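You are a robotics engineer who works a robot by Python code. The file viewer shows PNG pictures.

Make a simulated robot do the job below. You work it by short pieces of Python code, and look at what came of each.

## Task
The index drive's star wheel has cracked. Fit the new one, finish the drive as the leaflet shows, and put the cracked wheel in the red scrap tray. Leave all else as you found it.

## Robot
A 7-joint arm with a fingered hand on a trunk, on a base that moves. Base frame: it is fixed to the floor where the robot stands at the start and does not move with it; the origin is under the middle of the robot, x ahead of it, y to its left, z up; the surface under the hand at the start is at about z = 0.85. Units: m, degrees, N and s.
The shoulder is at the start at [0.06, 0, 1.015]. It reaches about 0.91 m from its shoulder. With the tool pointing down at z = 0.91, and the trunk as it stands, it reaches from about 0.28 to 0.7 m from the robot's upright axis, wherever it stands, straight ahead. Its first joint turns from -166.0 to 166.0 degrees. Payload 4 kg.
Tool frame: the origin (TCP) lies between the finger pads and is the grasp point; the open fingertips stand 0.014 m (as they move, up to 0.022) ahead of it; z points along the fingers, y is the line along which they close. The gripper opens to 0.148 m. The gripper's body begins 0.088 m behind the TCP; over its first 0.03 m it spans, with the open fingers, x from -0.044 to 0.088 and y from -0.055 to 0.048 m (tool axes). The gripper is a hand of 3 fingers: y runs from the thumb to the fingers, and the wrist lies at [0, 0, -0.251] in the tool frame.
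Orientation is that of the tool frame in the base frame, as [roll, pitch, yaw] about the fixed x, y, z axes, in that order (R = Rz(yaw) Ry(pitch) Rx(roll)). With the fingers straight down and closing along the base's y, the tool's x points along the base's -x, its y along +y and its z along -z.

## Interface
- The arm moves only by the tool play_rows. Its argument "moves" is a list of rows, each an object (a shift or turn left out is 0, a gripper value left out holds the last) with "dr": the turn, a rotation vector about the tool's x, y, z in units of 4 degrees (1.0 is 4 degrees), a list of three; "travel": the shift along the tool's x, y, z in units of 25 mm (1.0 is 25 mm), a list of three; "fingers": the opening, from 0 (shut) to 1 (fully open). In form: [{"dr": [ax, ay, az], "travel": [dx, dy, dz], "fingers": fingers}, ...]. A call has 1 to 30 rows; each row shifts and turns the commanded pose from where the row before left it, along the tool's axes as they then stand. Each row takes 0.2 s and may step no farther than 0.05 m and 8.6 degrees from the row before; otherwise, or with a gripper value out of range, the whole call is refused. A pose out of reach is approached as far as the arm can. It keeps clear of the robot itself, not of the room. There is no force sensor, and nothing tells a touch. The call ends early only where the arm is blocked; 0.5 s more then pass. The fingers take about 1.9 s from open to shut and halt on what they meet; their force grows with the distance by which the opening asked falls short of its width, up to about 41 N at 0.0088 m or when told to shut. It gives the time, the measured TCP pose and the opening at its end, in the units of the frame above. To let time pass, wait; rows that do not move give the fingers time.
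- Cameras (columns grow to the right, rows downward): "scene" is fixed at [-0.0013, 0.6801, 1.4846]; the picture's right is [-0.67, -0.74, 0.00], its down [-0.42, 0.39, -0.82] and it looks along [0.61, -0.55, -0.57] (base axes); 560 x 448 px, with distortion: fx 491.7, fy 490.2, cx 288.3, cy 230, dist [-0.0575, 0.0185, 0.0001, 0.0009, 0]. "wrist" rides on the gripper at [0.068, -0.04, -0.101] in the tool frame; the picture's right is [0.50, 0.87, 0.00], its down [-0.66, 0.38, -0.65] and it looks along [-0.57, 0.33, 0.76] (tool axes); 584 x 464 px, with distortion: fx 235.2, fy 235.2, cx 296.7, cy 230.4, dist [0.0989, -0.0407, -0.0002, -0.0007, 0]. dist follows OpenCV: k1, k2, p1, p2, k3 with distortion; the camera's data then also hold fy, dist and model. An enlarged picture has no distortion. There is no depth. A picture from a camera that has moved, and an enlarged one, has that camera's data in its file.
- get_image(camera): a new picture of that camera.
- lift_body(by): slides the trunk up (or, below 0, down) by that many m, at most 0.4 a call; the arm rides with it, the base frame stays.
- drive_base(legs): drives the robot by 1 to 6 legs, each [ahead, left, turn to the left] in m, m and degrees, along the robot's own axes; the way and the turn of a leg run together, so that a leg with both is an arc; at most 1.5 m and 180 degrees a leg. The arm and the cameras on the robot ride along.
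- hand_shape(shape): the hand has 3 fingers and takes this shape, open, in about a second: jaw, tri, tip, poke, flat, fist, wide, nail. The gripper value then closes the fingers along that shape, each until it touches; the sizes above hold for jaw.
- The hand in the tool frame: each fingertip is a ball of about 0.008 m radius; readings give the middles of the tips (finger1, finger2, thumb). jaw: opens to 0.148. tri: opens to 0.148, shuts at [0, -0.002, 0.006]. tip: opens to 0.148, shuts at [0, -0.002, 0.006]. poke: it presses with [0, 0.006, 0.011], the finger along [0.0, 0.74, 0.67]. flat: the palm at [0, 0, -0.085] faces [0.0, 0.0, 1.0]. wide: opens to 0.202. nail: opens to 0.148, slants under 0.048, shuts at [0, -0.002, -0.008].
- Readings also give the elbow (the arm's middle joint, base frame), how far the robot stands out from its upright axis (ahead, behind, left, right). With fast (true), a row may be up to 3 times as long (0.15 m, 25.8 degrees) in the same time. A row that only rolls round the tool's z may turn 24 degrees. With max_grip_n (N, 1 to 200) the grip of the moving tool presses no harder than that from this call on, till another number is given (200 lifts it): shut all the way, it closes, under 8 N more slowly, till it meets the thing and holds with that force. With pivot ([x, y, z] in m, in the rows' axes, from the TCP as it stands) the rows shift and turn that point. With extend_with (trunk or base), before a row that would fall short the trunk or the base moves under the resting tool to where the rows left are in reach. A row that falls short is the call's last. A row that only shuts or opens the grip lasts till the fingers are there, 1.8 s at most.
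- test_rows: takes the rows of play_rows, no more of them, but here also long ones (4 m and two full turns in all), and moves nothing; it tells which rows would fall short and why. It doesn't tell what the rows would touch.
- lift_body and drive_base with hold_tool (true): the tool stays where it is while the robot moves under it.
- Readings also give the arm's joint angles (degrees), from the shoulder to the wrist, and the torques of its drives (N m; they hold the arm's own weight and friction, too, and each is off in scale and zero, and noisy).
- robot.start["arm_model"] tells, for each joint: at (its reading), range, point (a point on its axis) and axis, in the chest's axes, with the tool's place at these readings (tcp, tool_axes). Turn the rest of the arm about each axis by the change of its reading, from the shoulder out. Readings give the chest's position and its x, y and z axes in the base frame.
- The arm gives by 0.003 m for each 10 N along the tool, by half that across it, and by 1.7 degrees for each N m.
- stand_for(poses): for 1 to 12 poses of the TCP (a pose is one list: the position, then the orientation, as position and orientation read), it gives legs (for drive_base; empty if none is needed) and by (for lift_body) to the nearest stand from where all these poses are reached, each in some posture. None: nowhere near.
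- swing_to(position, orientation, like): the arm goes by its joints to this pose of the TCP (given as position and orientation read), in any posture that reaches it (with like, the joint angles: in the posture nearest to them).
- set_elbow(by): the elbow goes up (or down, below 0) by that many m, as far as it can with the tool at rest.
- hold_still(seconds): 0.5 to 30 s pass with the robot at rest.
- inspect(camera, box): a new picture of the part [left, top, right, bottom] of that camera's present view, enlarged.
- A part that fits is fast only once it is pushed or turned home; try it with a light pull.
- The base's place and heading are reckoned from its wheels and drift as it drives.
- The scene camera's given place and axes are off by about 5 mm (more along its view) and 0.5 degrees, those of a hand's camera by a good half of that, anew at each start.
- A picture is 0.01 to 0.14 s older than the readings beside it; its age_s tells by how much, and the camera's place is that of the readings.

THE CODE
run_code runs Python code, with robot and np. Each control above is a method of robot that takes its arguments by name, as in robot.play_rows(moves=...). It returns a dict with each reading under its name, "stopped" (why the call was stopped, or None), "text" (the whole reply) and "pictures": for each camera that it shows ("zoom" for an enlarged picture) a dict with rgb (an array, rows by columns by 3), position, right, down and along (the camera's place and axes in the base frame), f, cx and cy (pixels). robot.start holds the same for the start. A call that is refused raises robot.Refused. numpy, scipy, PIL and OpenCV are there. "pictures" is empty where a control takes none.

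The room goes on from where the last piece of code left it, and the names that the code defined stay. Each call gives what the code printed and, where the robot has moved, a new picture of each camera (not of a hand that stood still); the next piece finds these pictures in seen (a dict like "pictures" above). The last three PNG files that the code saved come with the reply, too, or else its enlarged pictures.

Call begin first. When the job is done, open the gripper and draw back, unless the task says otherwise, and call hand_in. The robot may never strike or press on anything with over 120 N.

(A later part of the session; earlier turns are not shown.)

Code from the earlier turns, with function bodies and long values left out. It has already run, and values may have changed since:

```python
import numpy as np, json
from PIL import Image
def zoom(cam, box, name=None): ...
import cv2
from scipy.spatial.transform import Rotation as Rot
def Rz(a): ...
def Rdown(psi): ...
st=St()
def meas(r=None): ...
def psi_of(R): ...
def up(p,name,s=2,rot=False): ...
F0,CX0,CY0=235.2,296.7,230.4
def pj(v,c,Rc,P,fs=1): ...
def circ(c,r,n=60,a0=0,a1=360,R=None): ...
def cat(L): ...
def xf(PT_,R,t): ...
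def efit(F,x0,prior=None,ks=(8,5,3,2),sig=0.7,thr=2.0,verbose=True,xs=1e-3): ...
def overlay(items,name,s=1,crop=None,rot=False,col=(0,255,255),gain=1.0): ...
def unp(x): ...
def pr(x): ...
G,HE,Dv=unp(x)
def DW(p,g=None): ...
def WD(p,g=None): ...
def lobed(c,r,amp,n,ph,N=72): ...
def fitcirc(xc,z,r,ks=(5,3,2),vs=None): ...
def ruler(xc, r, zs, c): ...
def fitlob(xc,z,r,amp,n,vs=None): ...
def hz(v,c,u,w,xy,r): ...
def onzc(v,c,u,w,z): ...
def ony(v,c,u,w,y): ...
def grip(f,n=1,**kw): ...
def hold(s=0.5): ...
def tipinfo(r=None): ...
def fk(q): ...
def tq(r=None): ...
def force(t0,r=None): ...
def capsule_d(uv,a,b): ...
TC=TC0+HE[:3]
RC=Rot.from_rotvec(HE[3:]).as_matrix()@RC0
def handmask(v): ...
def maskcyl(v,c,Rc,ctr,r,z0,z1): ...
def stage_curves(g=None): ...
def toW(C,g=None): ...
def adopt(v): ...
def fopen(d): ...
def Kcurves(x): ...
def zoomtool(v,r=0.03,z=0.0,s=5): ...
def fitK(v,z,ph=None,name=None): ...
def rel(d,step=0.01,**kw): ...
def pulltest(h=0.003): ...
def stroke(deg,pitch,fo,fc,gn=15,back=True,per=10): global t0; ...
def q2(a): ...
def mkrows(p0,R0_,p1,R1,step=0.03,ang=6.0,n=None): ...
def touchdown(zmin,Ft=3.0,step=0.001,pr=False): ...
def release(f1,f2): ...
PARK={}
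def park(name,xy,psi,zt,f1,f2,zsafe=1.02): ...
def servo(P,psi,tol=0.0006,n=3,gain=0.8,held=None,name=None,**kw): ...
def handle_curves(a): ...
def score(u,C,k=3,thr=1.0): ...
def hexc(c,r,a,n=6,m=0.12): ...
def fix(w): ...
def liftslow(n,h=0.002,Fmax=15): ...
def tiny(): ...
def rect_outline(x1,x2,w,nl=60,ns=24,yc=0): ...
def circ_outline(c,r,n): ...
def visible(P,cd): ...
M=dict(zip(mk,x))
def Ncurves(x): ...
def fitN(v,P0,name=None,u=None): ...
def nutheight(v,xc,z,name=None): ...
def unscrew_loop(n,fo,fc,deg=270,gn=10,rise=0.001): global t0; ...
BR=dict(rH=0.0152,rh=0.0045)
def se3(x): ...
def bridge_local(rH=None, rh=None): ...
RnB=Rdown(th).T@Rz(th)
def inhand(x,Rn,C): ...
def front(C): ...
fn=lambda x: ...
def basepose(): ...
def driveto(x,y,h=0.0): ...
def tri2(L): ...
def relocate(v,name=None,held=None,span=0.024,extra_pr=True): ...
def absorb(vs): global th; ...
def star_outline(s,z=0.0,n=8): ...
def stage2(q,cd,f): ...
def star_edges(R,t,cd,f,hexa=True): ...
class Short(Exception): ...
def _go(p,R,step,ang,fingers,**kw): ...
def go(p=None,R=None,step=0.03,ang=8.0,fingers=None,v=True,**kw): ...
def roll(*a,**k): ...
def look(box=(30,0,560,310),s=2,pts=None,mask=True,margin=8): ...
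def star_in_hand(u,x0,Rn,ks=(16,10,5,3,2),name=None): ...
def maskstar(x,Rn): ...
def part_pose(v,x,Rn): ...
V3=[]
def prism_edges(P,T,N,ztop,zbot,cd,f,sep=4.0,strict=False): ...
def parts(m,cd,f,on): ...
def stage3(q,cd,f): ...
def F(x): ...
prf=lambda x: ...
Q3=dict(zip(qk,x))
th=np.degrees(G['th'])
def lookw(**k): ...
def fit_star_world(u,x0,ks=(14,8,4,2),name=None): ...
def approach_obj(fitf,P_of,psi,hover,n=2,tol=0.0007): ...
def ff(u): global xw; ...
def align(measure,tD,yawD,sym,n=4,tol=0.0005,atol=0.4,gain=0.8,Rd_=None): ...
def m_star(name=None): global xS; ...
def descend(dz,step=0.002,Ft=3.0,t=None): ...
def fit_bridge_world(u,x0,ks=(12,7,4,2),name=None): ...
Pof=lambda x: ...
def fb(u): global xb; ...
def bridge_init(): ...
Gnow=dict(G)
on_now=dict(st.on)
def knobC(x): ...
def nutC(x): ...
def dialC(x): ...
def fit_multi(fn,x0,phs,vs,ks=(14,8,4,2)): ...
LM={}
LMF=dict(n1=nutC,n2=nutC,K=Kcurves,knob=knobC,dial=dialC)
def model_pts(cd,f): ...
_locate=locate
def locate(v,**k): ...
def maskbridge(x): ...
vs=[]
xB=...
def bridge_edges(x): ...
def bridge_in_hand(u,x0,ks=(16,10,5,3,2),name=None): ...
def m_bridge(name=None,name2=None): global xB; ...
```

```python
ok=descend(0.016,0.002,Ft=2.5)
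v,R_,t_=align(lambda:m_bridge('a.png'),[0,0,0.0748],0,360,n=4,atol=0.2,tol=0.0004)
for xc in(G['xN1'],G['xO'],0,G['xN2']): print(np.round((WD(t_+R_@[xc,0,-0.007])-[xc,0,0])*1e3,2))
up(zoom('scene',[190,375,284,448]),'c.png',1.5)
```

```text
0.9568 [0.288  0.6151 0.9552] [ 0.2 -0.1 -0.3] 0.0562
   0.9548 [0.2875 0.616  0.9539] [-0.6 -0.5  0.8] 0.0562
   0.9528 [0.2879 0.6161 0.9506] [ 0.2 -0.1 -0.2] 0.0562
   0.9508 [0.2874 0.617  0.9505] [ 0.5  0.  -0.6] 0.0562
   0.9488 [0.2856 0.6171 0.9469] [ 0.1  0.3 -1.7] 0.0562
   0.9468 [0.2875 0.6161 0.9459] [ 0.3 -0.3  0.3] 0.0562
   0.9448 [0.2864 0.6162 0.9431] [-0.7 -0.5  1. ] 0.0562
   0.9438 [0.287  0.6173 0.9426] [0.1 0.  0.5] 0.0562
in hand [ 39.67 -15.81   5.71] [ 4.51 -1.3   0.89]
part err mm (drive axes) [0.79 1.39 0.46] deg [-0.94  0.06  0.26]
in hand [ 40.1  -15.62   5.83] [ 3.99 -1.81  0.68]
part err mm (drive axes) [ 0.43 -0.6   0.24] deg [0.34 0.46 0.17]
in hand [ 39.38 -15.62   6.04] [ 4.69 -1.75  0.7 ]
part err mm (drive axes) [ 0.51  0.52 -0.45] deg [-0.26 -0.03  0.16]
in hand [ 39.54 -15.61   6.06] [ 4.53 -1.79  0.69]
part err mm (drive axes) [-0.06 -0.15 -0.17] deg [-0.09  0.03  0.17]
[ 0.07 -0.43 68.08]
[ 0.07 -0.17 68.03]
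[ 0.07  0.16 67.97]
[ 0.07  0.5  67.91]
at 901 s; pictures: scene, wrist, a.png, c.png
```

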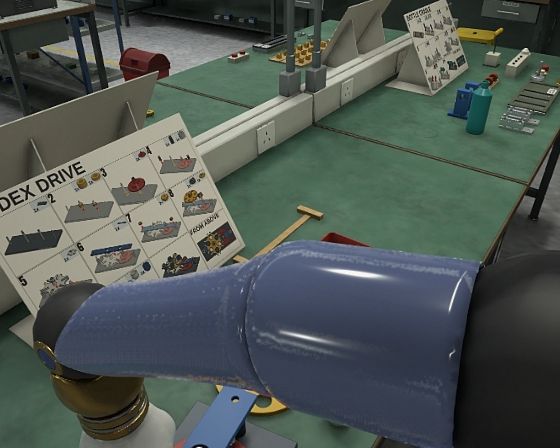

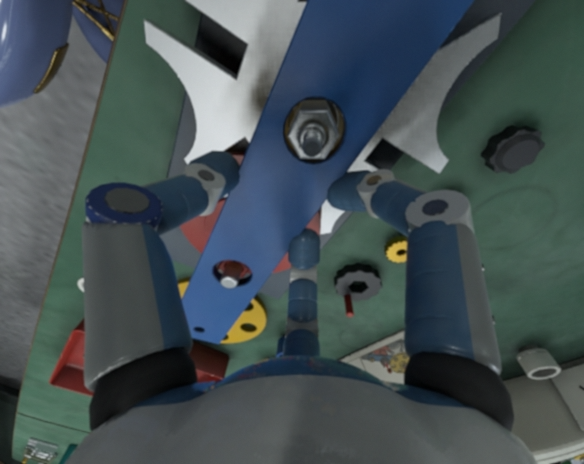

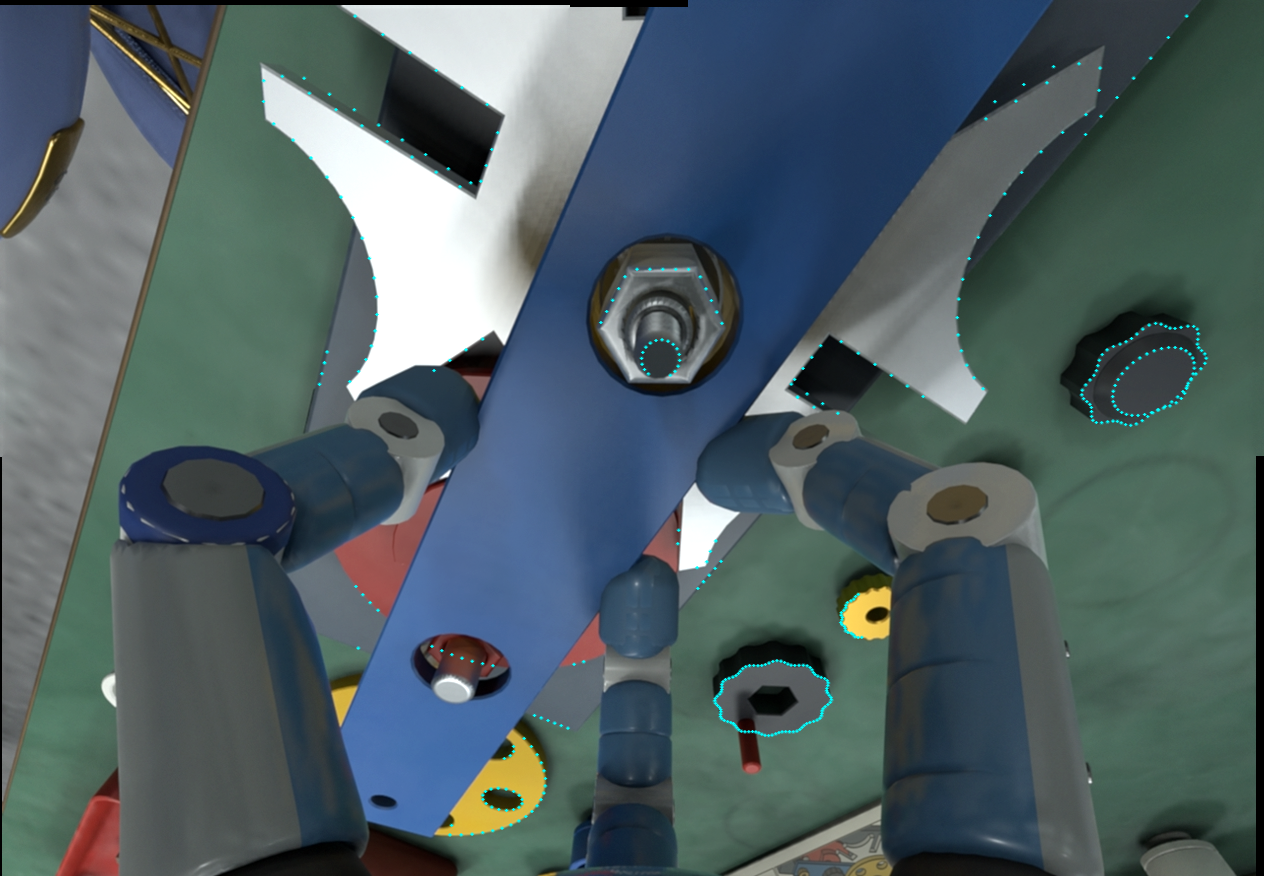

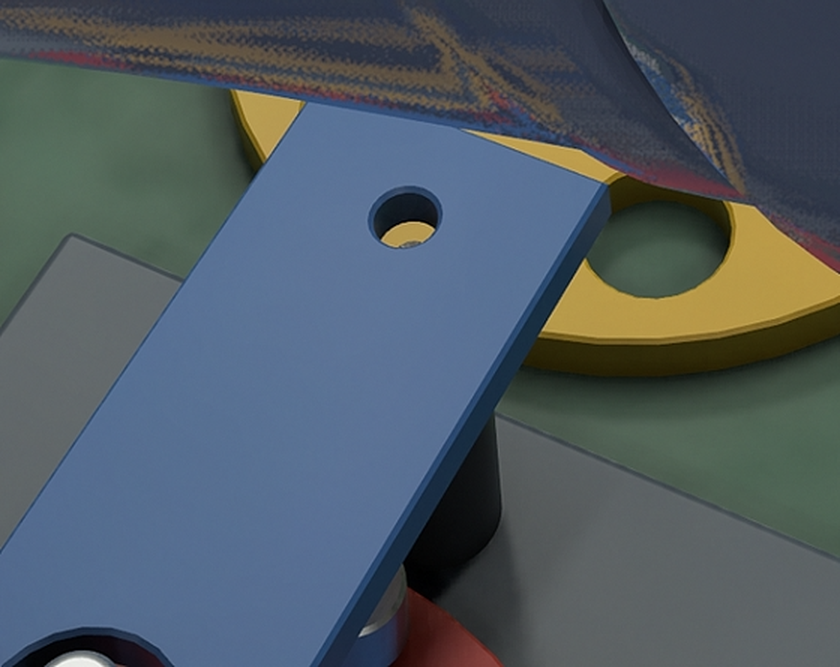

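```python
ok=descend(0.010,0.0015,Ft=2.5)
hold();v,R_,t_=m_bridge()
for xc in(G['xN1'],G['xO'],0,G['xN2']): print(np.round((WD(t_+R_@[xc,0,-0.007])-[xc,0,0])*1e3,2))
up(zoom('scene',[190,375,284,448]),'c.png',1.2)
```

```text
0.9404 [0.2884 0.6156 0.9398] [-0.9 -0.2  1.4] 0.0561
   0.9389 [0.2868 0.6161 0.9381] [-0.9 -0.1  1.6] 0.0561
   0.9374 [0.2866 0.6154 0.9373] [ 0.3 -0.1  0.6] 0.0563
   0.9359 [0.2869 0.6157 0.9368] [-0.4 -0.3  1.5] 0.0563
   0.9344 [0.2864 0.6156 0.9351] [-0.1 -0.9  0.8] 0.0563
   0.9329 [0.2874 0.6164 0.9324] [ 1.4 -0.2  1. ] 0.0563
in hand [ 37.46 -15.64   7.42] [ 8.59 -2.35  0.93]
[ 2.37 -0.51 59.5 ]
[ 2.38 -0.6  58.53]
[ 2.39 -0.71 57.28]
[ 2.39 -0.83 55.97]
at 905 s; pictures: scene, wrist, c.png
```

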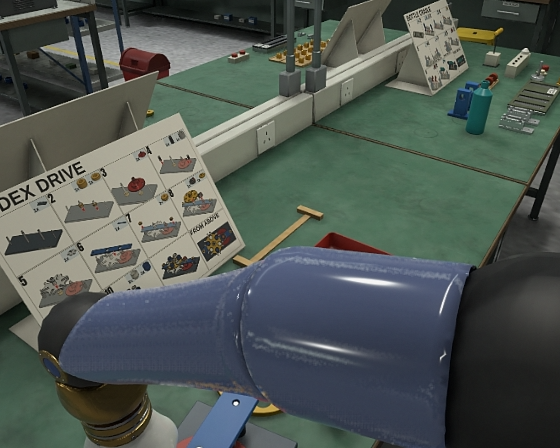

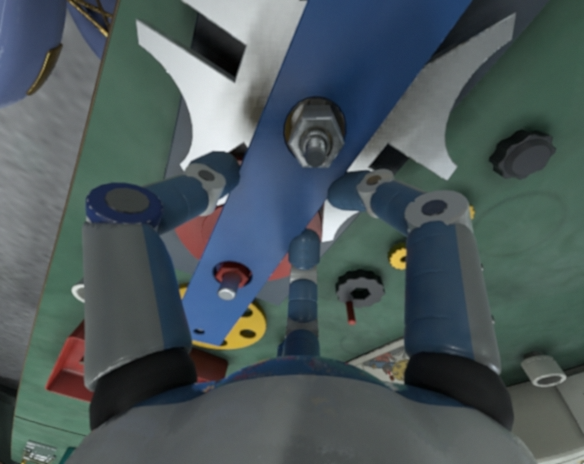

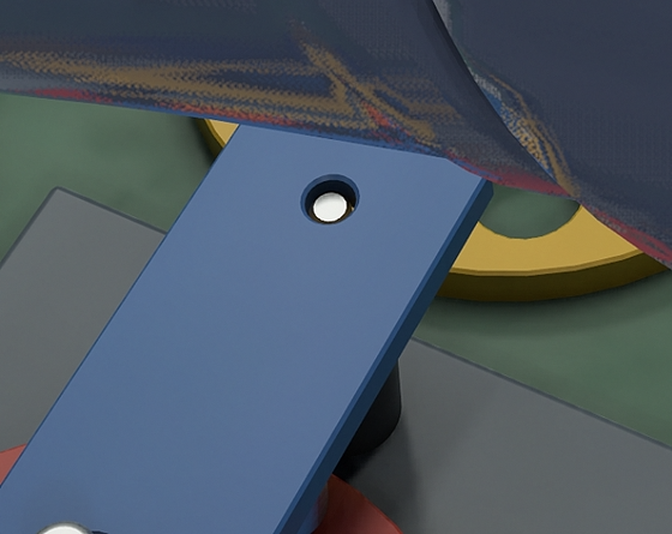

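```python
adopt(v)
ok=descend(0.022,0.0015,Ft=5.0)
hold();u=look(box=(40,0,560,360),s=2.5);v=locate(u,held=maskbridge(xB),pr=False);print(WD(v['p']),st.r['fingertips']);Image.fromarray(u['rgb']).resize((884,613)).save('a.png')
up(zoom('scene',[190,375,284,448]),'c.png',1.2)
```

```text
0.9311 [0.2871 0.6154 0.9299] [-0.9 -0.4  1.2] 0.0559
   0.9296 [0.2873 0.616  0.9295] [-0.8  0.6  1.2] 0.0559
   0.9281 [0.2864 0.6152 0.9277] [0.3 1.  0.5] 0.0559
   0.9267 [0.2869 0.6151 0.9258] [2.2 0.9 1.8] 0.0558
   0.9252 [0.2863 0.615  0.9246] [2.8 0.8 2. ] 0.0558
   0.9237 [0.2874 0.6161 0.9239] [0.  0.3 1. ] 0.0561
   0.9222 [0.2879 0.6163 0.9209] [1.6 0.7 0.1] 0.0561
   0.9207 [0.2873 0.6145 0.9199] [1.1 1.2 2.1] 0.056
   0.9192 [0.2877 0.6146 0.9207] [0.9 1.5 6.7] 0.056
[0.0407 0.015  0.0533] [[0.0216, 0.0133, 0.0049], [-0.0179, 0.0147, 0.0032], [0.0003, -0.0428, 0.0059]]
at 911 s; pictures: scene, wrist, a.png, c.png
```

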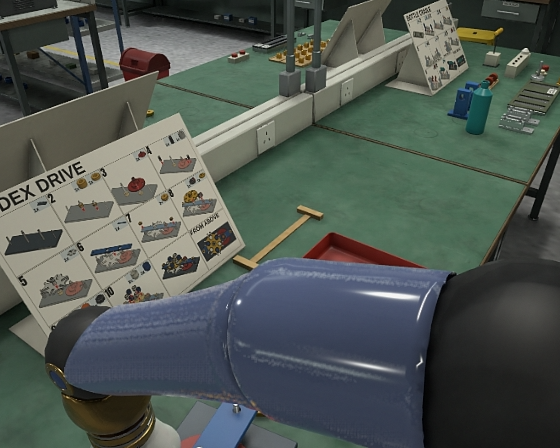

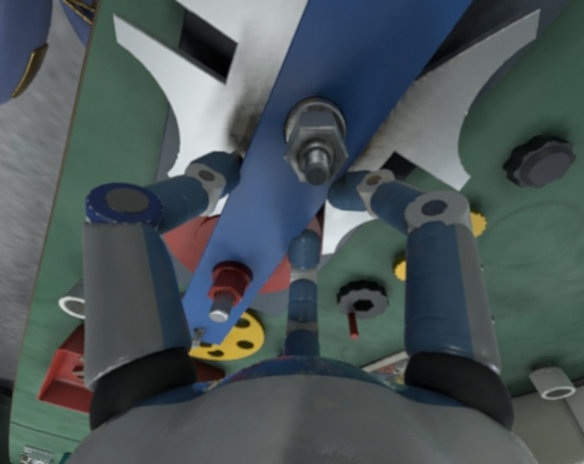

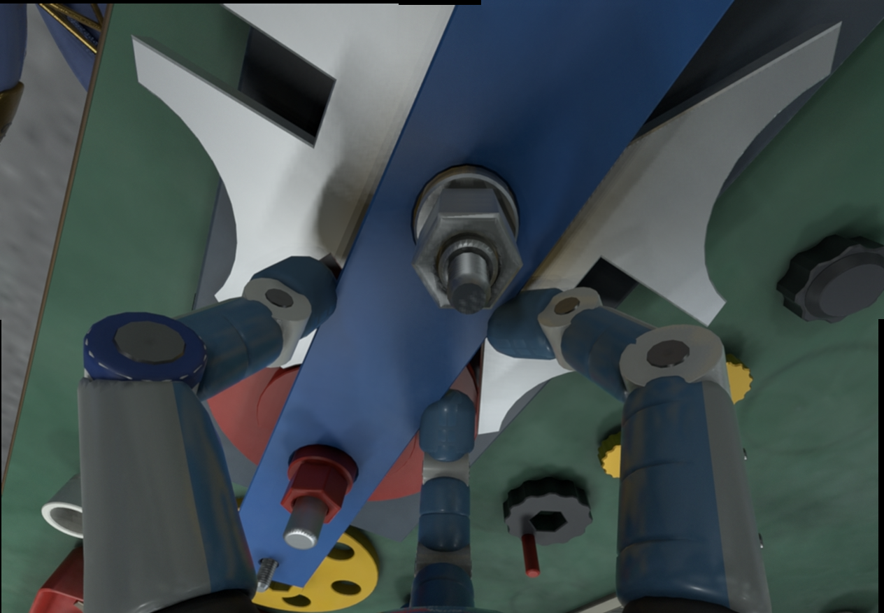

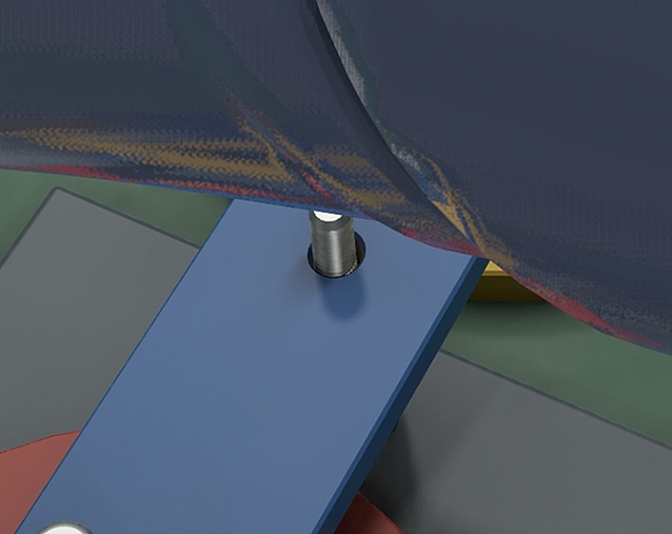

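```python
adopt(v);grip(0.42);hold();grip(0.55);hold();grip(0.68);hold();rel([0,0,0.02],step=0.005);rel([0,0,0.05],step=0.015)
go(DW([0.04,-0.01,0.17]),-7,fingers=0.2,v=False);hold()
st.on['bridge']=True
v=locate(look(box=(30,0,560,310),s=3),name='a.png')
def fit_bridge6(v):
    cd=WD(v['cam'][0]);P,T,k=prism_edges(*rect_outline(M['xb1'],M['xb2'],M['wb'],80,10),M['zbt'],M['zbb'],cd,v['f']);C=(P[k],T[k])
    fn=lambda x:toW(xf(C,Rot.from_rotvec([0,x[3],x[4]]).as_matrix(),np.array(x[:3])))
    x=efit(lambda x:[(v,*v['cam'],*fn(x))],np.zeros(5),ks=(6,4,2));print('bridge offset mm',x[:3]*1e3,np.degrees(x[3:]),efit.sd[:3]*1e3)
fit_bridge6(v)
```

```text
edges 763/1129, med |r| 0.44 px
seen-read [ 0.4  1.8 -1.2] [-0.26  0.19 -0.04] sd [0.06 0.08 0.06] | seen-cmd [-0.88  0.6   0.97] [-0.21 -0.2   0.06]
edges 224/260, med |r| 0.24 px
bridge offset mm [ 0.3251 -0.2653  0.4421] [-0.2051 -0.0687] [0.3105 0.055  0.1743]
at 921 s; pictures: scene, wrist, a.png
```

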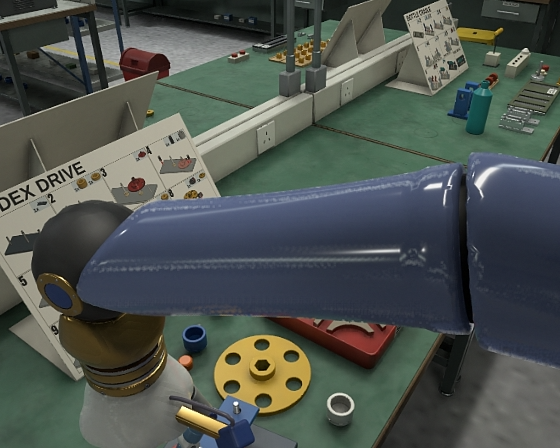

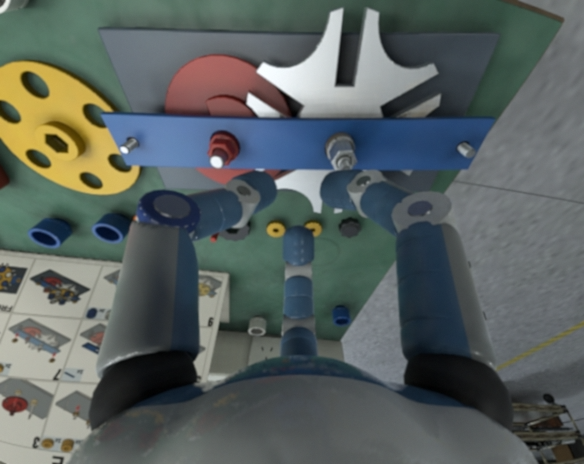

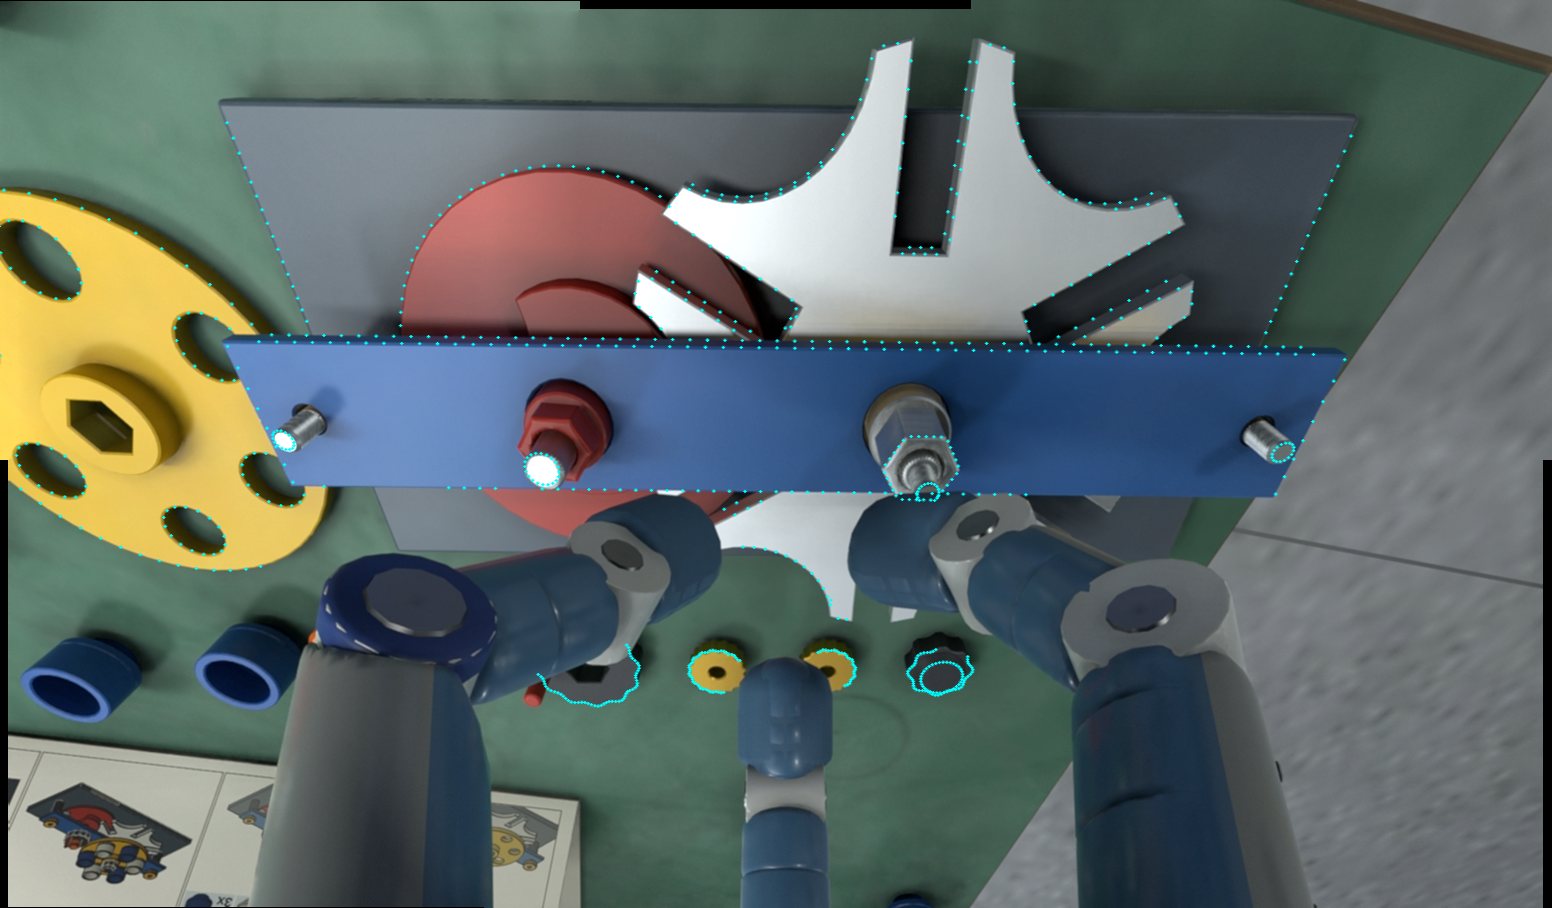

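```python
adopt(v)
def pick_lm(name,zt,psi,fo,fc,gn,hover=0.025):
    P=DW([LM[name][0],LM[name][1],zt])
    go([st.p[0],st.p[1],max(st.p[2],1.0)],v=False);go([P[0],P[1],st.p[2]],psi,fingers=fo,v=False)
    go(P+[0,0,hover+0.005],v=False);servo(P+[0,0,hover],psi,n=2)
    go(P+[0,0,0.003],step=0.008,v=False);v=servo(P,psi,n=3,tol=0.0007)
    t=tq();grip(fc);hold();grip(0,max_grip_n=gn);hold();print(tipinfo(),np.round(force(t),1))
    st.last=LM.pop(name);st.lastv=v
    go(st.p+[0,0,0.012],step=0.004,v=False);go(st.p+[0,0,0.03],step=0.01,v=False);hold();print(tipinfo())
    return v
RnU=np.diag([1.,-1,-1])
def nut_local():
    return cat([lobed([0,0,0],0.01485,0.0009,16,0,96),circ([0,0,0.0003],0.0049,24)])
def part_in_hand(C,x0,phs,r=0.022,z=0.0,name=None,u=None,tiltsd=1.5,ks=(14,8,4,2),s=5,thr=1.2):
    if u is None:
        P=np.array([[a*r,b*r,z] for a in(-1,1) for b in(-1,1)]);uv=(P-TC)@RC;uv=uv[:,:2]/uv[:,2:]*F0+[CX0,CY0]
        u=look(box=(uv[:,0].min(),uv[:,1].min(),uv[:,0].max(),uv[:,1].max()),s=s)
    u2=dict(u);u2['cam']=(TC,RC);best=None
    for ph in phs:
        xi=np.array(x0,float)
        if ph is not None: xi[5]=ph
        fn=lambda x:xf(C,RnU@Rot.from_rotvec([x[3],x[4],0]).as_matrix()@Rz(np.degrees(x[5])),np.array(x[:3]))
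        x=efit(lambda x:[(u2,TC,RC,*fn(x))],xi,lambda x:x[3:5]/np.radians(tiltsd),ks=ks,verbose=False,thr=thr);sc=score(u2,fn(x),3,thr)
        if best is None or sc>best[0]: best=(sc,x,fn(x))
    x=best[1];print('in hand',np.round(x[:3]*1e3,2),np.round(np.degrees(x[3:]),1),'score',round(best[0]))
    if name: overlay([(u2,TC,RC,best[2][0])],name,1.0,gain=1.5)
    return x
def pose_from(v,x):
    R=v['R']@RnU@Rot.from_rotvec([x[3],x[4],0]).as_matrix()@Rz(np.degrees(x[5]));return R,v['p']+v['R']@x[:3]
pick_lm('n1',0.0008,-7.7,0.27,0.23,6)
xN=part_in_hand(nut_local(),[0,0,0.002,0,0,0],np.radians([0,6,11,17]),name='a.png')
```

```text
servo err mm [ 1.31  0.85 -3.24] deg [-0.26 -0.19 -0.08]
servo err mm [ 1.55  0.57 -1.64] deg [0.32 0.44 0.21]
servo err mm [-1.95 -1.62 -1.62] deg [ 0.13  0.16 -0.07]
servo err mm [-0.05  0.38 -0.53] deg [ 0.11  0.31 -0.09]
w 0.0247 r [21.7 21.  20.1] z [6.2 5.8 6. ] [ 0.5  0.2 -1. ]
w 0.0244 r [21.3 20.4 18.9] z [6.  6.  5.7]
in hand [0.05 0.6  1.46] [ 0.1  0.2 13.1] score 30
at 934 s; pictures: scene, wrist, a.png
```

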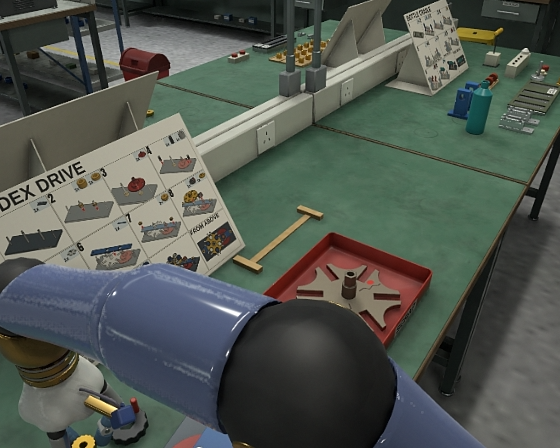

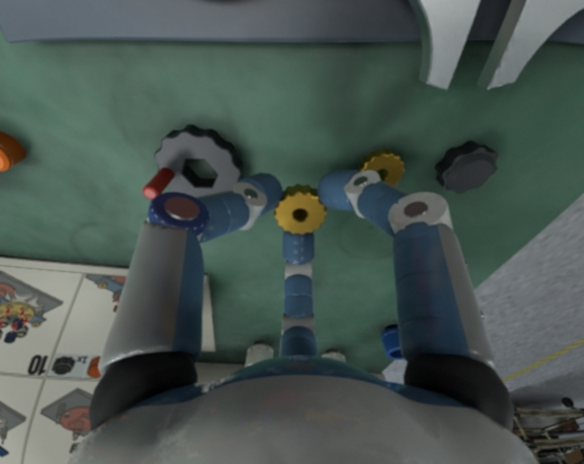

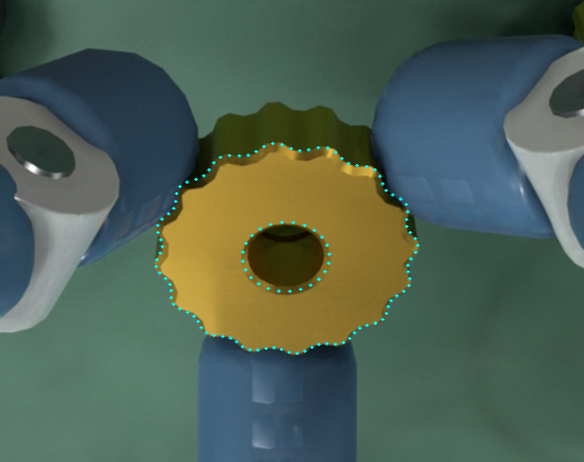

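```python
def m_small(C,get,setx,held,name=None,**kw):
    def f():
        x=part_in_hand(C,get(),[None],ks=(8,4,2),**kw);setx(x)
        v=locate(look(),held=held,pr=False,name=name);x0=x.copy();x0[3:5]*=0.5
        return (v,*pose_from(v,x0))
    return f
def sN(x):
    global xN
    xN=x
mN=lambda name=None:m_small(nut_local(),lambda:xN,sN,(0.017,-0.016,0.001),name)
go([st.p[0],st.p[1],1.0],v=False);go(DW([G['xN1'],0,0.135]),-7.7,v=False);go(DW([G['xN1'],0,0.095]),v=False)
align(mN(),[G['xN1'],0,0.088],0,None,n=2,atol=0.6)
v,R_,t_=align(mN('a.png'),[G['xN1'],0,0.0815],0,None,n=5,tol=0.0004,atol=0.6)
ok=descend(0.018,0.0015,Ft=2.5)
hold();v,R_,t_=mN()();print(WD(t_))
u=zoomtool(v,0.025);Image.fromarray(u['rgb']).save('b.png')
```

```text
in hand [-0.15  0.76  1.28] [ 0.8 -0.7 13.1] score 31
part err mm (drive axes) [-0.29  0.9  -9.45] deg [ 0.73 -0.04 -0.  ]
in hand [-0.22  0.8   1.39] [ 0.8 -0.6 13.1] score 31
part err mm (drive axes) [0.8  0.52 1.25] deg [ 0.29 -0.25  0.  ]
in hand [-0.19  0.78  1.37] [ 0.8 -0.5 13.1] score 31
part err mm (drive axes) [ 0.84  0.53 -5.33] deg [ 0.26 -0.25  0.  ]
in hand [-0.62  1.    1.92] [ 0.3 -0.  12.8] score 33
part err mm (drive axes) [ 0.33 -1.4   0.63] deg [-0.09 -0.33  0.  ]
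in hand [-0.65  1.    1.95] [ 0.2  0.  12.8] score 33
part err mm (drive axes) [ 0.06 -0.6   0.01] deg [-0.12 -0.34 -0.  ]
in hand [-0.67  1.02  1.99] [ 0.2  0.1 12.8] score 32
part err mm (drive axes) [ 0.06 -0.76  0.5 ] deg [-0.14 -0.33 -0.  ]
in hand [-0.65  1.    1.94] [ 0.3 -0.1 12.8] score 32
part err mm (drive axes) [ 0.96 -0.41 -0.13] deg [-0.08 -0.36  0.  ]
   0.9454 [0.3309 0.4654 0.9441] [-0.2 -0.   0.3] 0.0238
   0.9439 [0.3314 0.4664 0.9438] [ 2.3 -0.5  1.4] 0.025
   0.9424 [0.3316 0.4668 0.94  ] [ 1.8 -0.8 -1.5] 0.0237
   0.9409 [0.3312 0.4673 0.9391] [ 0.4  0.1 -0. ] 0.0243
   0.9394 [0.3307 0.4661 0.9377] [ 0.2  0.2 -0.4] 0.0243
   0.9379 [0.3336 0.4664 0.9358] [ 0.7  0.2 -1. ] 0.0242
   0.9364 [0.3308 0.4655 0.9342] [ 2.1  0.7 -1.1] 0.024
   0.9349 [0.3311 0.4653 0.934 ] [-1.   1.2  0.8] 0.0236
   0.9334 [0.3326 0.4664 0.9331] [1.7 2.  3.3] 0.0242
in hand [-0.39  1.59  0.7 ] [ 0.8  0.  13. ] score 32
[0.1941 0.0002 0.0689]
at 949 s; pictures: scene, wrist, a.png, b.png
```

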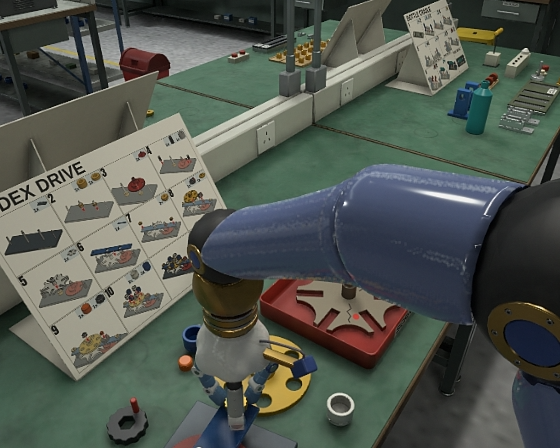

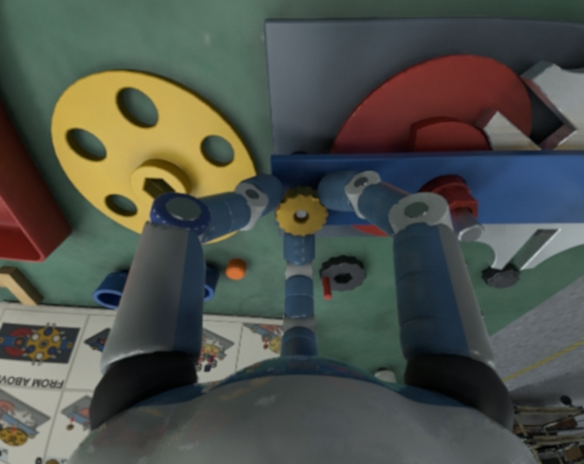

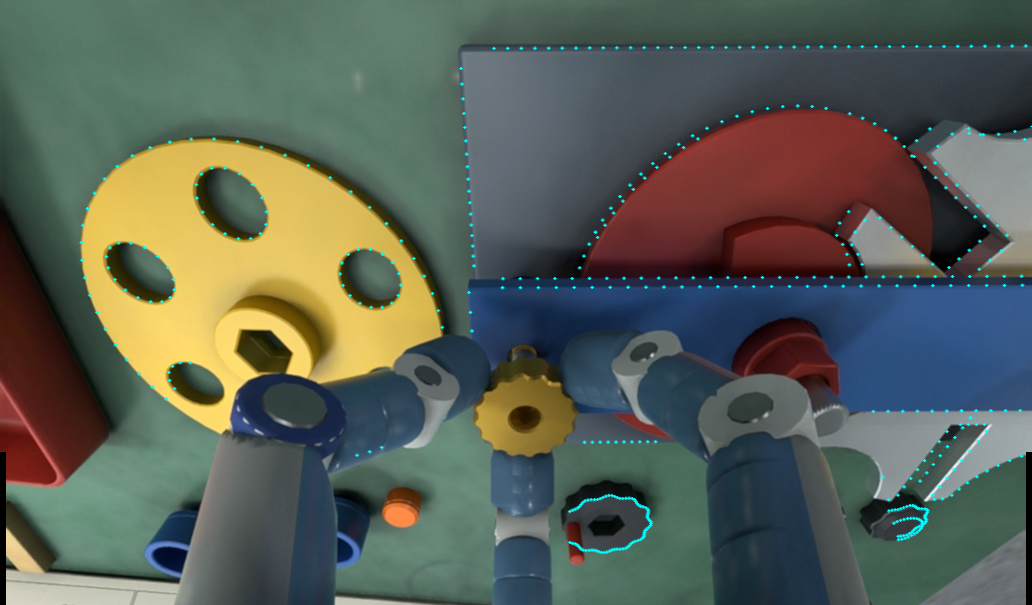

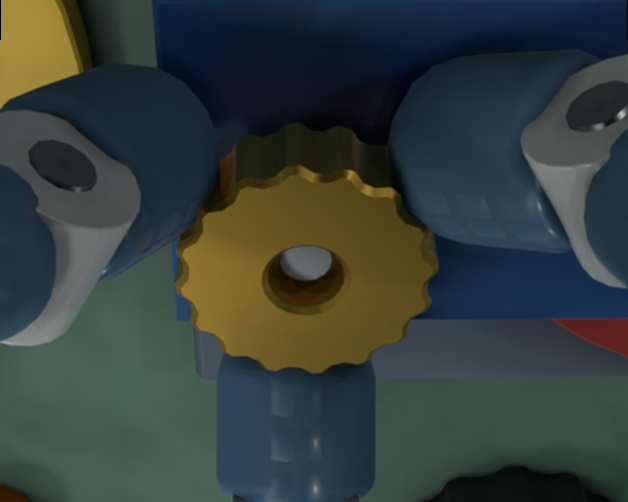

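```python
adopt(v);st.p[2]-=0.001
grip(0,max_grip_n=9);t0=tq()
roll(-190,rise=-0.0005,per=8);print(meas()[0],np.round(force(t0),1),tq()[6])
Fz=pulltest(0.004);rel([0,0,-0.004])
def screw_stroke(fo,fc,gn,deg=270,rise=-0.001,tmax=0.2,chunk=45,back=None):
    global t0
    grip(fo);roll(back if back is not None else deg,per=22.5);t0=tq();grip(fc);grip(0,max_grip_n=gn);hold()
    n=int(round(deg/chunk));T=[]
    for i in range(n):
        roll(-deg/n,rise=(rise/2 if i in(1,4) else 0),per=9);T.append(tq()[6])
        if T[-1]>tmax: break
    print('stroke torques',T,'z %.4f'%meas()[0][2],np.round(force(t0),1),tipinfo())
    return (i+1)*deg/n,T[-1]>tmax
if Fz<-4:
    tot=190
    for k in range(3):
        d,tight=screw_stroke(0.30,0.235,9);tot+=d
        if tight: break
    grip(0.30);hold();v=locate(look());nutheight(v,G['xN1'],0.0655,'b.png');print(tot,WD(v['p']))
```

```text
[0.3329 0.4669 0.9323] [ 2.6  6.  -1.9] 0.02
pull: F -10.4 dz 0.9 w 0.0242 r [19.4 20.8 19.7] z [5.9 4.6 6. ]
stroke torques [np.float64(-0.01), np.float64(0.04), np.float64(0.0), np.float64(0.07), np.float64(-0.03), np.float64(0.04)] z 0.9299 [ 5.9  5.9 -1.2] w 0.0270 r [19.6 20.9 21. ] z [5.2 5.5 5.2]
stroke torques [np.float64(-0.01), np.float64(0.02), np.float64(0.02), np.float64(0.04), np.float64(0.05), np.float64(0.05)] z 0.9296 [ 1.7  5.9 -1. ] w 0.0239 r [19.4 20.6 20.9] z [4.8 6.4 6.3]
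stroke torques [np.float64(0.0), np.float64(0.03), np.float64(0.04), np.float64(0.01), np.float64(0.06), np.float64(0.02)] z 0.9283 [2.5 6.1 0.2] w 0.0264 r [18.8 21.3 21.2] z [4.1 4.8 6.3]
edges 328/1095, med |r| 0.54 px
seen-read [ 0.3  0.7 -0.3] [ 0.06 -0.02 -0.22] sd [0.06 0.06 0.07] | seen-cmd [ 0.69 -1.1  -0.42] [-0.3  -0.08 -0.28]
nut free [0.1947 0.0003 0.0652] on axis [0.1947 0.0001 0.0649] phase 19.7 score 59
1000.0 [ 0.1966 -0.0007  0.0647]
at 1004 s; pictures: scene, wrist, b.png
```

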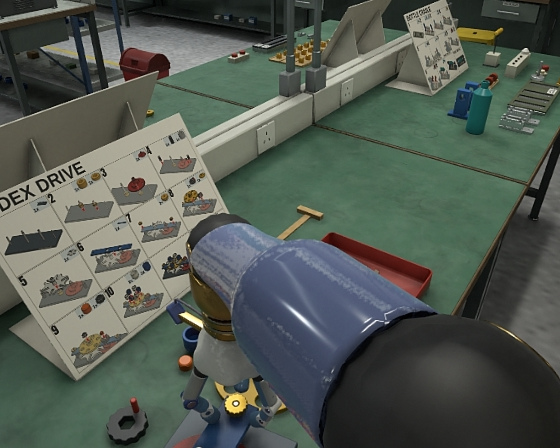

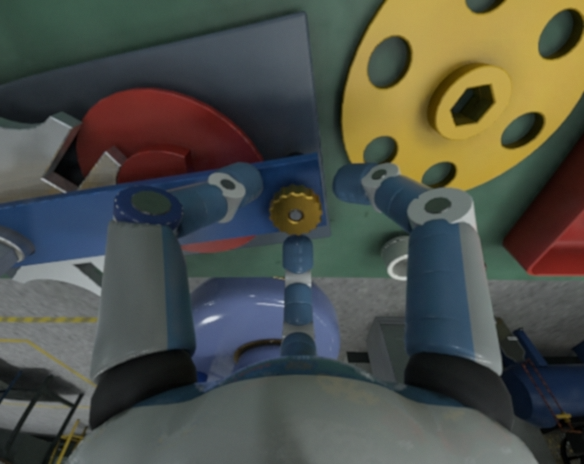

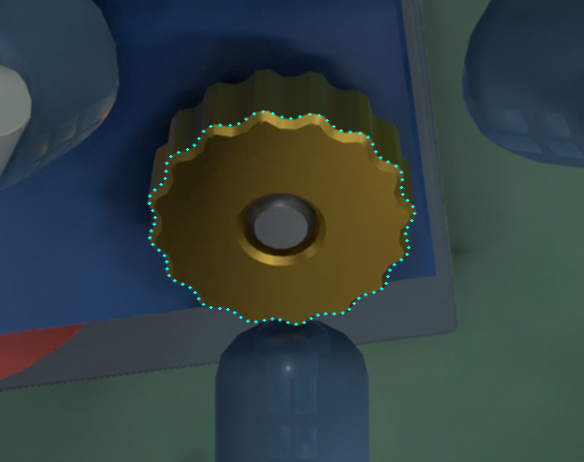

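```python
print(st.r['joint angles'],st.r['elbow'])
adopt(v);go(DW([G['xN1']-0.0003,0,0.0652]),v=False)
for k in range(4):
    d,tight=screw_stroke(0.30,0.235,11,chunk=22.5,tmax=0.17);tot+=d;print(tot,tight)
    if tight: break
print(st.r['joint angles'],st.r['elbow'])
grip(0.30);hold();v=locate(look());nutheight(v,G['xN1'],0.063,'b.png');print(tot,WD(v['p']))
```

```text
[-61.6, 30.4, -69.7, 109.5, 32.5, 63.0, 85.4] [0.045, 0.5583, 1.2978]
stroke torques [np.float64(0.0), np.float64(-0.02), np.float64(-0.01), np.float64(0.02), np.float64(0.03), np.float64(-0.01), np.float64(0.01), np.float64(0.01), np.float64(0.03), np.float64(0.01), np.float64(0.02), np.float64(0.06)] z 0.9283 [2.2 1.3 2.9] w 0.0313 r [19.4 19.5 21.3] z [3.9 3.7 4.8]
1270.0 False
stroke torques [np.float64(0.05), np.float64(0.06), np.float64(-0.05), np.float64(-0.02), np.float64(-0.05), np.float64(0.05), np.float64(0.01), np.float64(0.11), np.float64(0.11), np.float64(0.22)] z 0.9278 [-17.6   0.5   3.4] w 0.0310 r [22.1 19.7 17.6] z [5.5 3.4 3. ]
1495.0 True
[-53.9, 22.9, -56.3, 110.0, 22.9, 58.7, 48.3] [0.0416, 0.5201, 1.3162]
edges 256/915, med |r| 0.48 px
seen-read [-0.8  0.6 -0.2] [-0.06 -0.07  0.16] sd [0.06 0.05 0.07] | seen-cmd [-1.93  1.06  1.22] [-0.01  0.02  0.24]
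nut free [ 0.1948 -0.0003  0.0633] on axis [ 0.1948 -0.0003  0.0633] phase 6.6 score 63
1495.0 [ 0.1932 -0.0013  0.0644]
at 1040 s; pictures: scene, wrist, b.png
```

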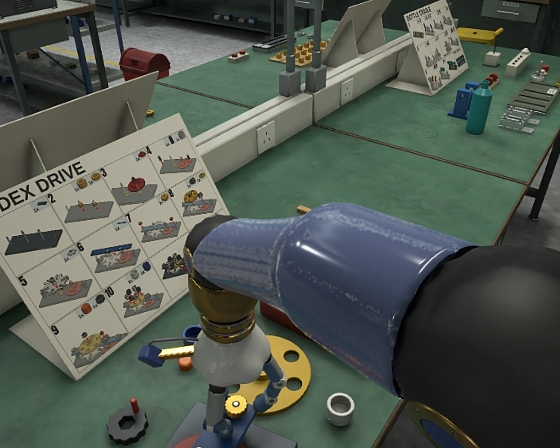

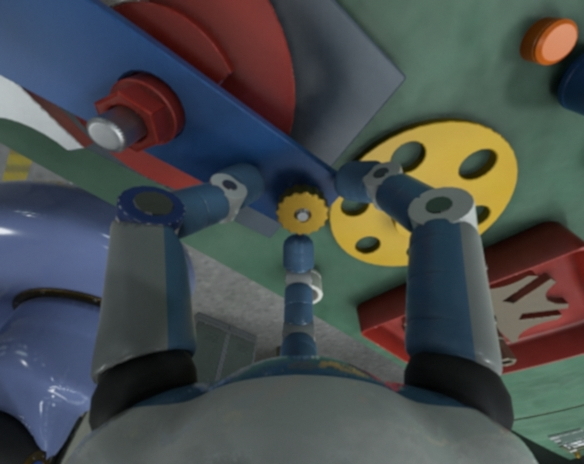

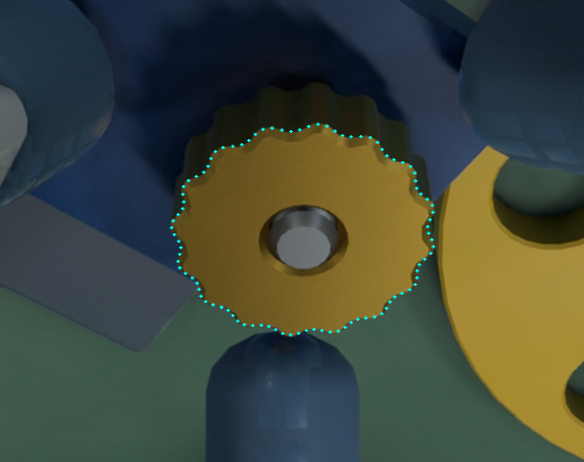

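```python
def snug(xc,zt,fo,fc,gn,deg=40,tmax=0.4):
    global t0
    roll(deg+20,per=20);hold();v=locate(look(),pr=False);adopt(v);go(DW([xc,0,zt]),Rdown(psi_of(st.R)),v=False)
    t0=tq();grip(fc);grip(0,max_grip_n=gn);hold()
    for i in range(int(deg/5)):
        roll(-5);T=tq()[6];print('  ',T,np.round(force(t0),1),tipinfo())
        if T>tmax: break
    grip(fo);hold()
snug(G['xN1'],0.0640,0.30,0.235,14)
v=locate(look());nutheight(v,G['xN1'],0.063,'b.png')
```

```text
0.2 [-1.4 -4.6 -3.3] w 0.0405 r [32.1 17.6 26.1] z [6.3 2.5 5. ]
   0.33 [-3.3 -8.  -0.5] w 0.0407 r [31.4 16.9 26.8] z [5.5 2.1 4.9]
   0.57 [ -5.2 -10.3  -0.7] w 0.0413 r [31.9 15.5 27.6] z [5.9 1.9 4.9]
edges 230/663, med |r| 0.37 px
seen-read [-0.6  0.1  1.4] [ 0.13 -0.15  0.09] sd [0.07 0.06 0.07] | seen-cmd [-0.65 -0.85 -0.44] [-0.1   0.14  0.51]
nut free [ 0.195  -0.0003  0.063 ] on axis [ 0.1951 -0.0003  0.0629] phase 6.3 score 54
at 1047 s; pictures: scene, wrist, b.png
```

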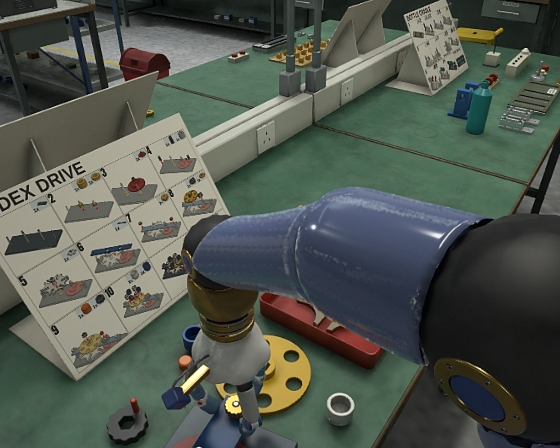

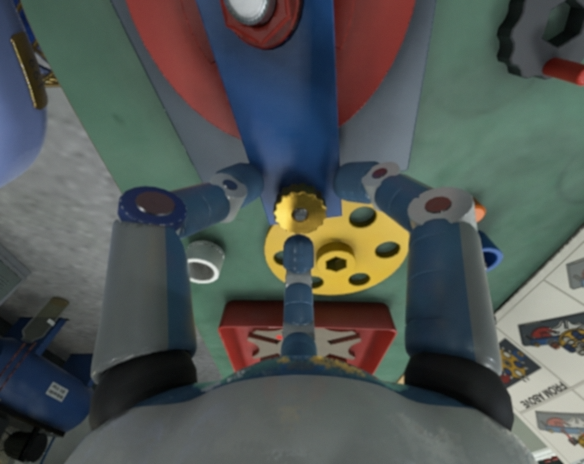

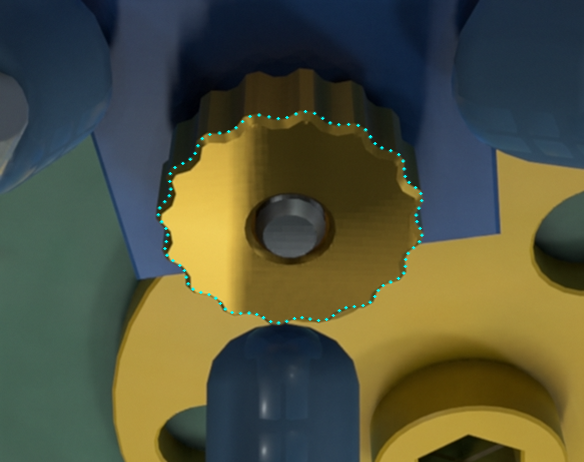

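```python
adopt(v);go(DW([G['xN1'],0,0.0672]),Rdown(psi_of(st.R)),v=False);roll(100,per=20)
v=servo(DW([G['xN1'],0,0.0668]),psi_of(st.R),n=3)
t0=tq();grip(0.25);hold();grip(0.225);hold();grip(0,max_grip_n=11);hold();print(tipinfo(),np.round(force(t0),1))
for i in range(16):
    roll(-7.5);T=tq()[6];print('  ',T,np.round(force(t0),1),tipinfo())
    if T>0.3: break
grip(0.30);hold()
v=locate(look());nutheight(v,G['xN1'],0.063,'b.png')
```

```text
servo err mm [ 0.22 -0.81  1.33] deg [0.39 0.31 0.42]
servo err mm [ 0.21 -0.95  0.37] deg [ 0.01 -0.12 -0.12]
servo err mm [0.05 0.26 0.07] deg [ 0.09  0.1  -0.  ]
w 0.0253 r [22.  19.7 18.9] z [6.1 5.8 5.4] [-0.9  0.3 -1.9]
   0.15 [-0.8 -0.3 -5. ] w 0.0253 r [22.1 18.9 18.9] z [5.7 5.7 5.4]
   0.15 [-2.7  0.  -4.5] w 0.0253 r [21.6 18.9 18.9] z [6.2 5.7 5.4]
   0.14 [-2.  -0.3 -5. ] w 0.0249 r [21.6 18.9 18.9] z [6.2 5.7 5.4]
   0.21 [-1.8 -0.4 -7.8] w 0.0255 r [21.6 19.8 19.5] z [6.2 6.2 6.6]
   0.19 [-1.2 -0.  -4.4] w 0.0246 r [21.1 18.8 19.5] z [5.8 5.9 6.6]
   0.21 [-1.  -0.7 -3. ] w 0.0242 r [20.8 18.8 19.5] z [6.4 5.9 6.6]
   0.24 [ 0.3 -0.1 -0.4] w 0.0246 r [20.8 18.8 19.5] z [6.4 6.1 6.6]
   0.16 [ 1.2  2.3 -2.5] w 0.0257 r [21.1 20.5 19.8] z [5.5 5.6 4.8]
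   0.28 [-4.2  1.6 -0.1] w 0.0240 r [21.6 19.5 19. ] z [5.8 5.6 5.8]
   0.34 [-4.3  1.8 -1.6] w 0.0241 r [21.6 19.4 19.9] z [5.8 5.4 4.4]
edges 310/774, med |r| 0.43 px
seen-read [-0.6 -0.5  1.4] [ 0.1  -0.05  0.12] sd [0.05 0.05 0.07] | seen-cmd [-0.07 -1.11 -0.14] [0.25 0.36 0.03]
nut free [0.1988 0.0008 0.0586] on axis [ 0.1952 -0.0003  0.0637] phase 7.6 score 65
at 1066 s; pictures: scene, wrist, b.png
```

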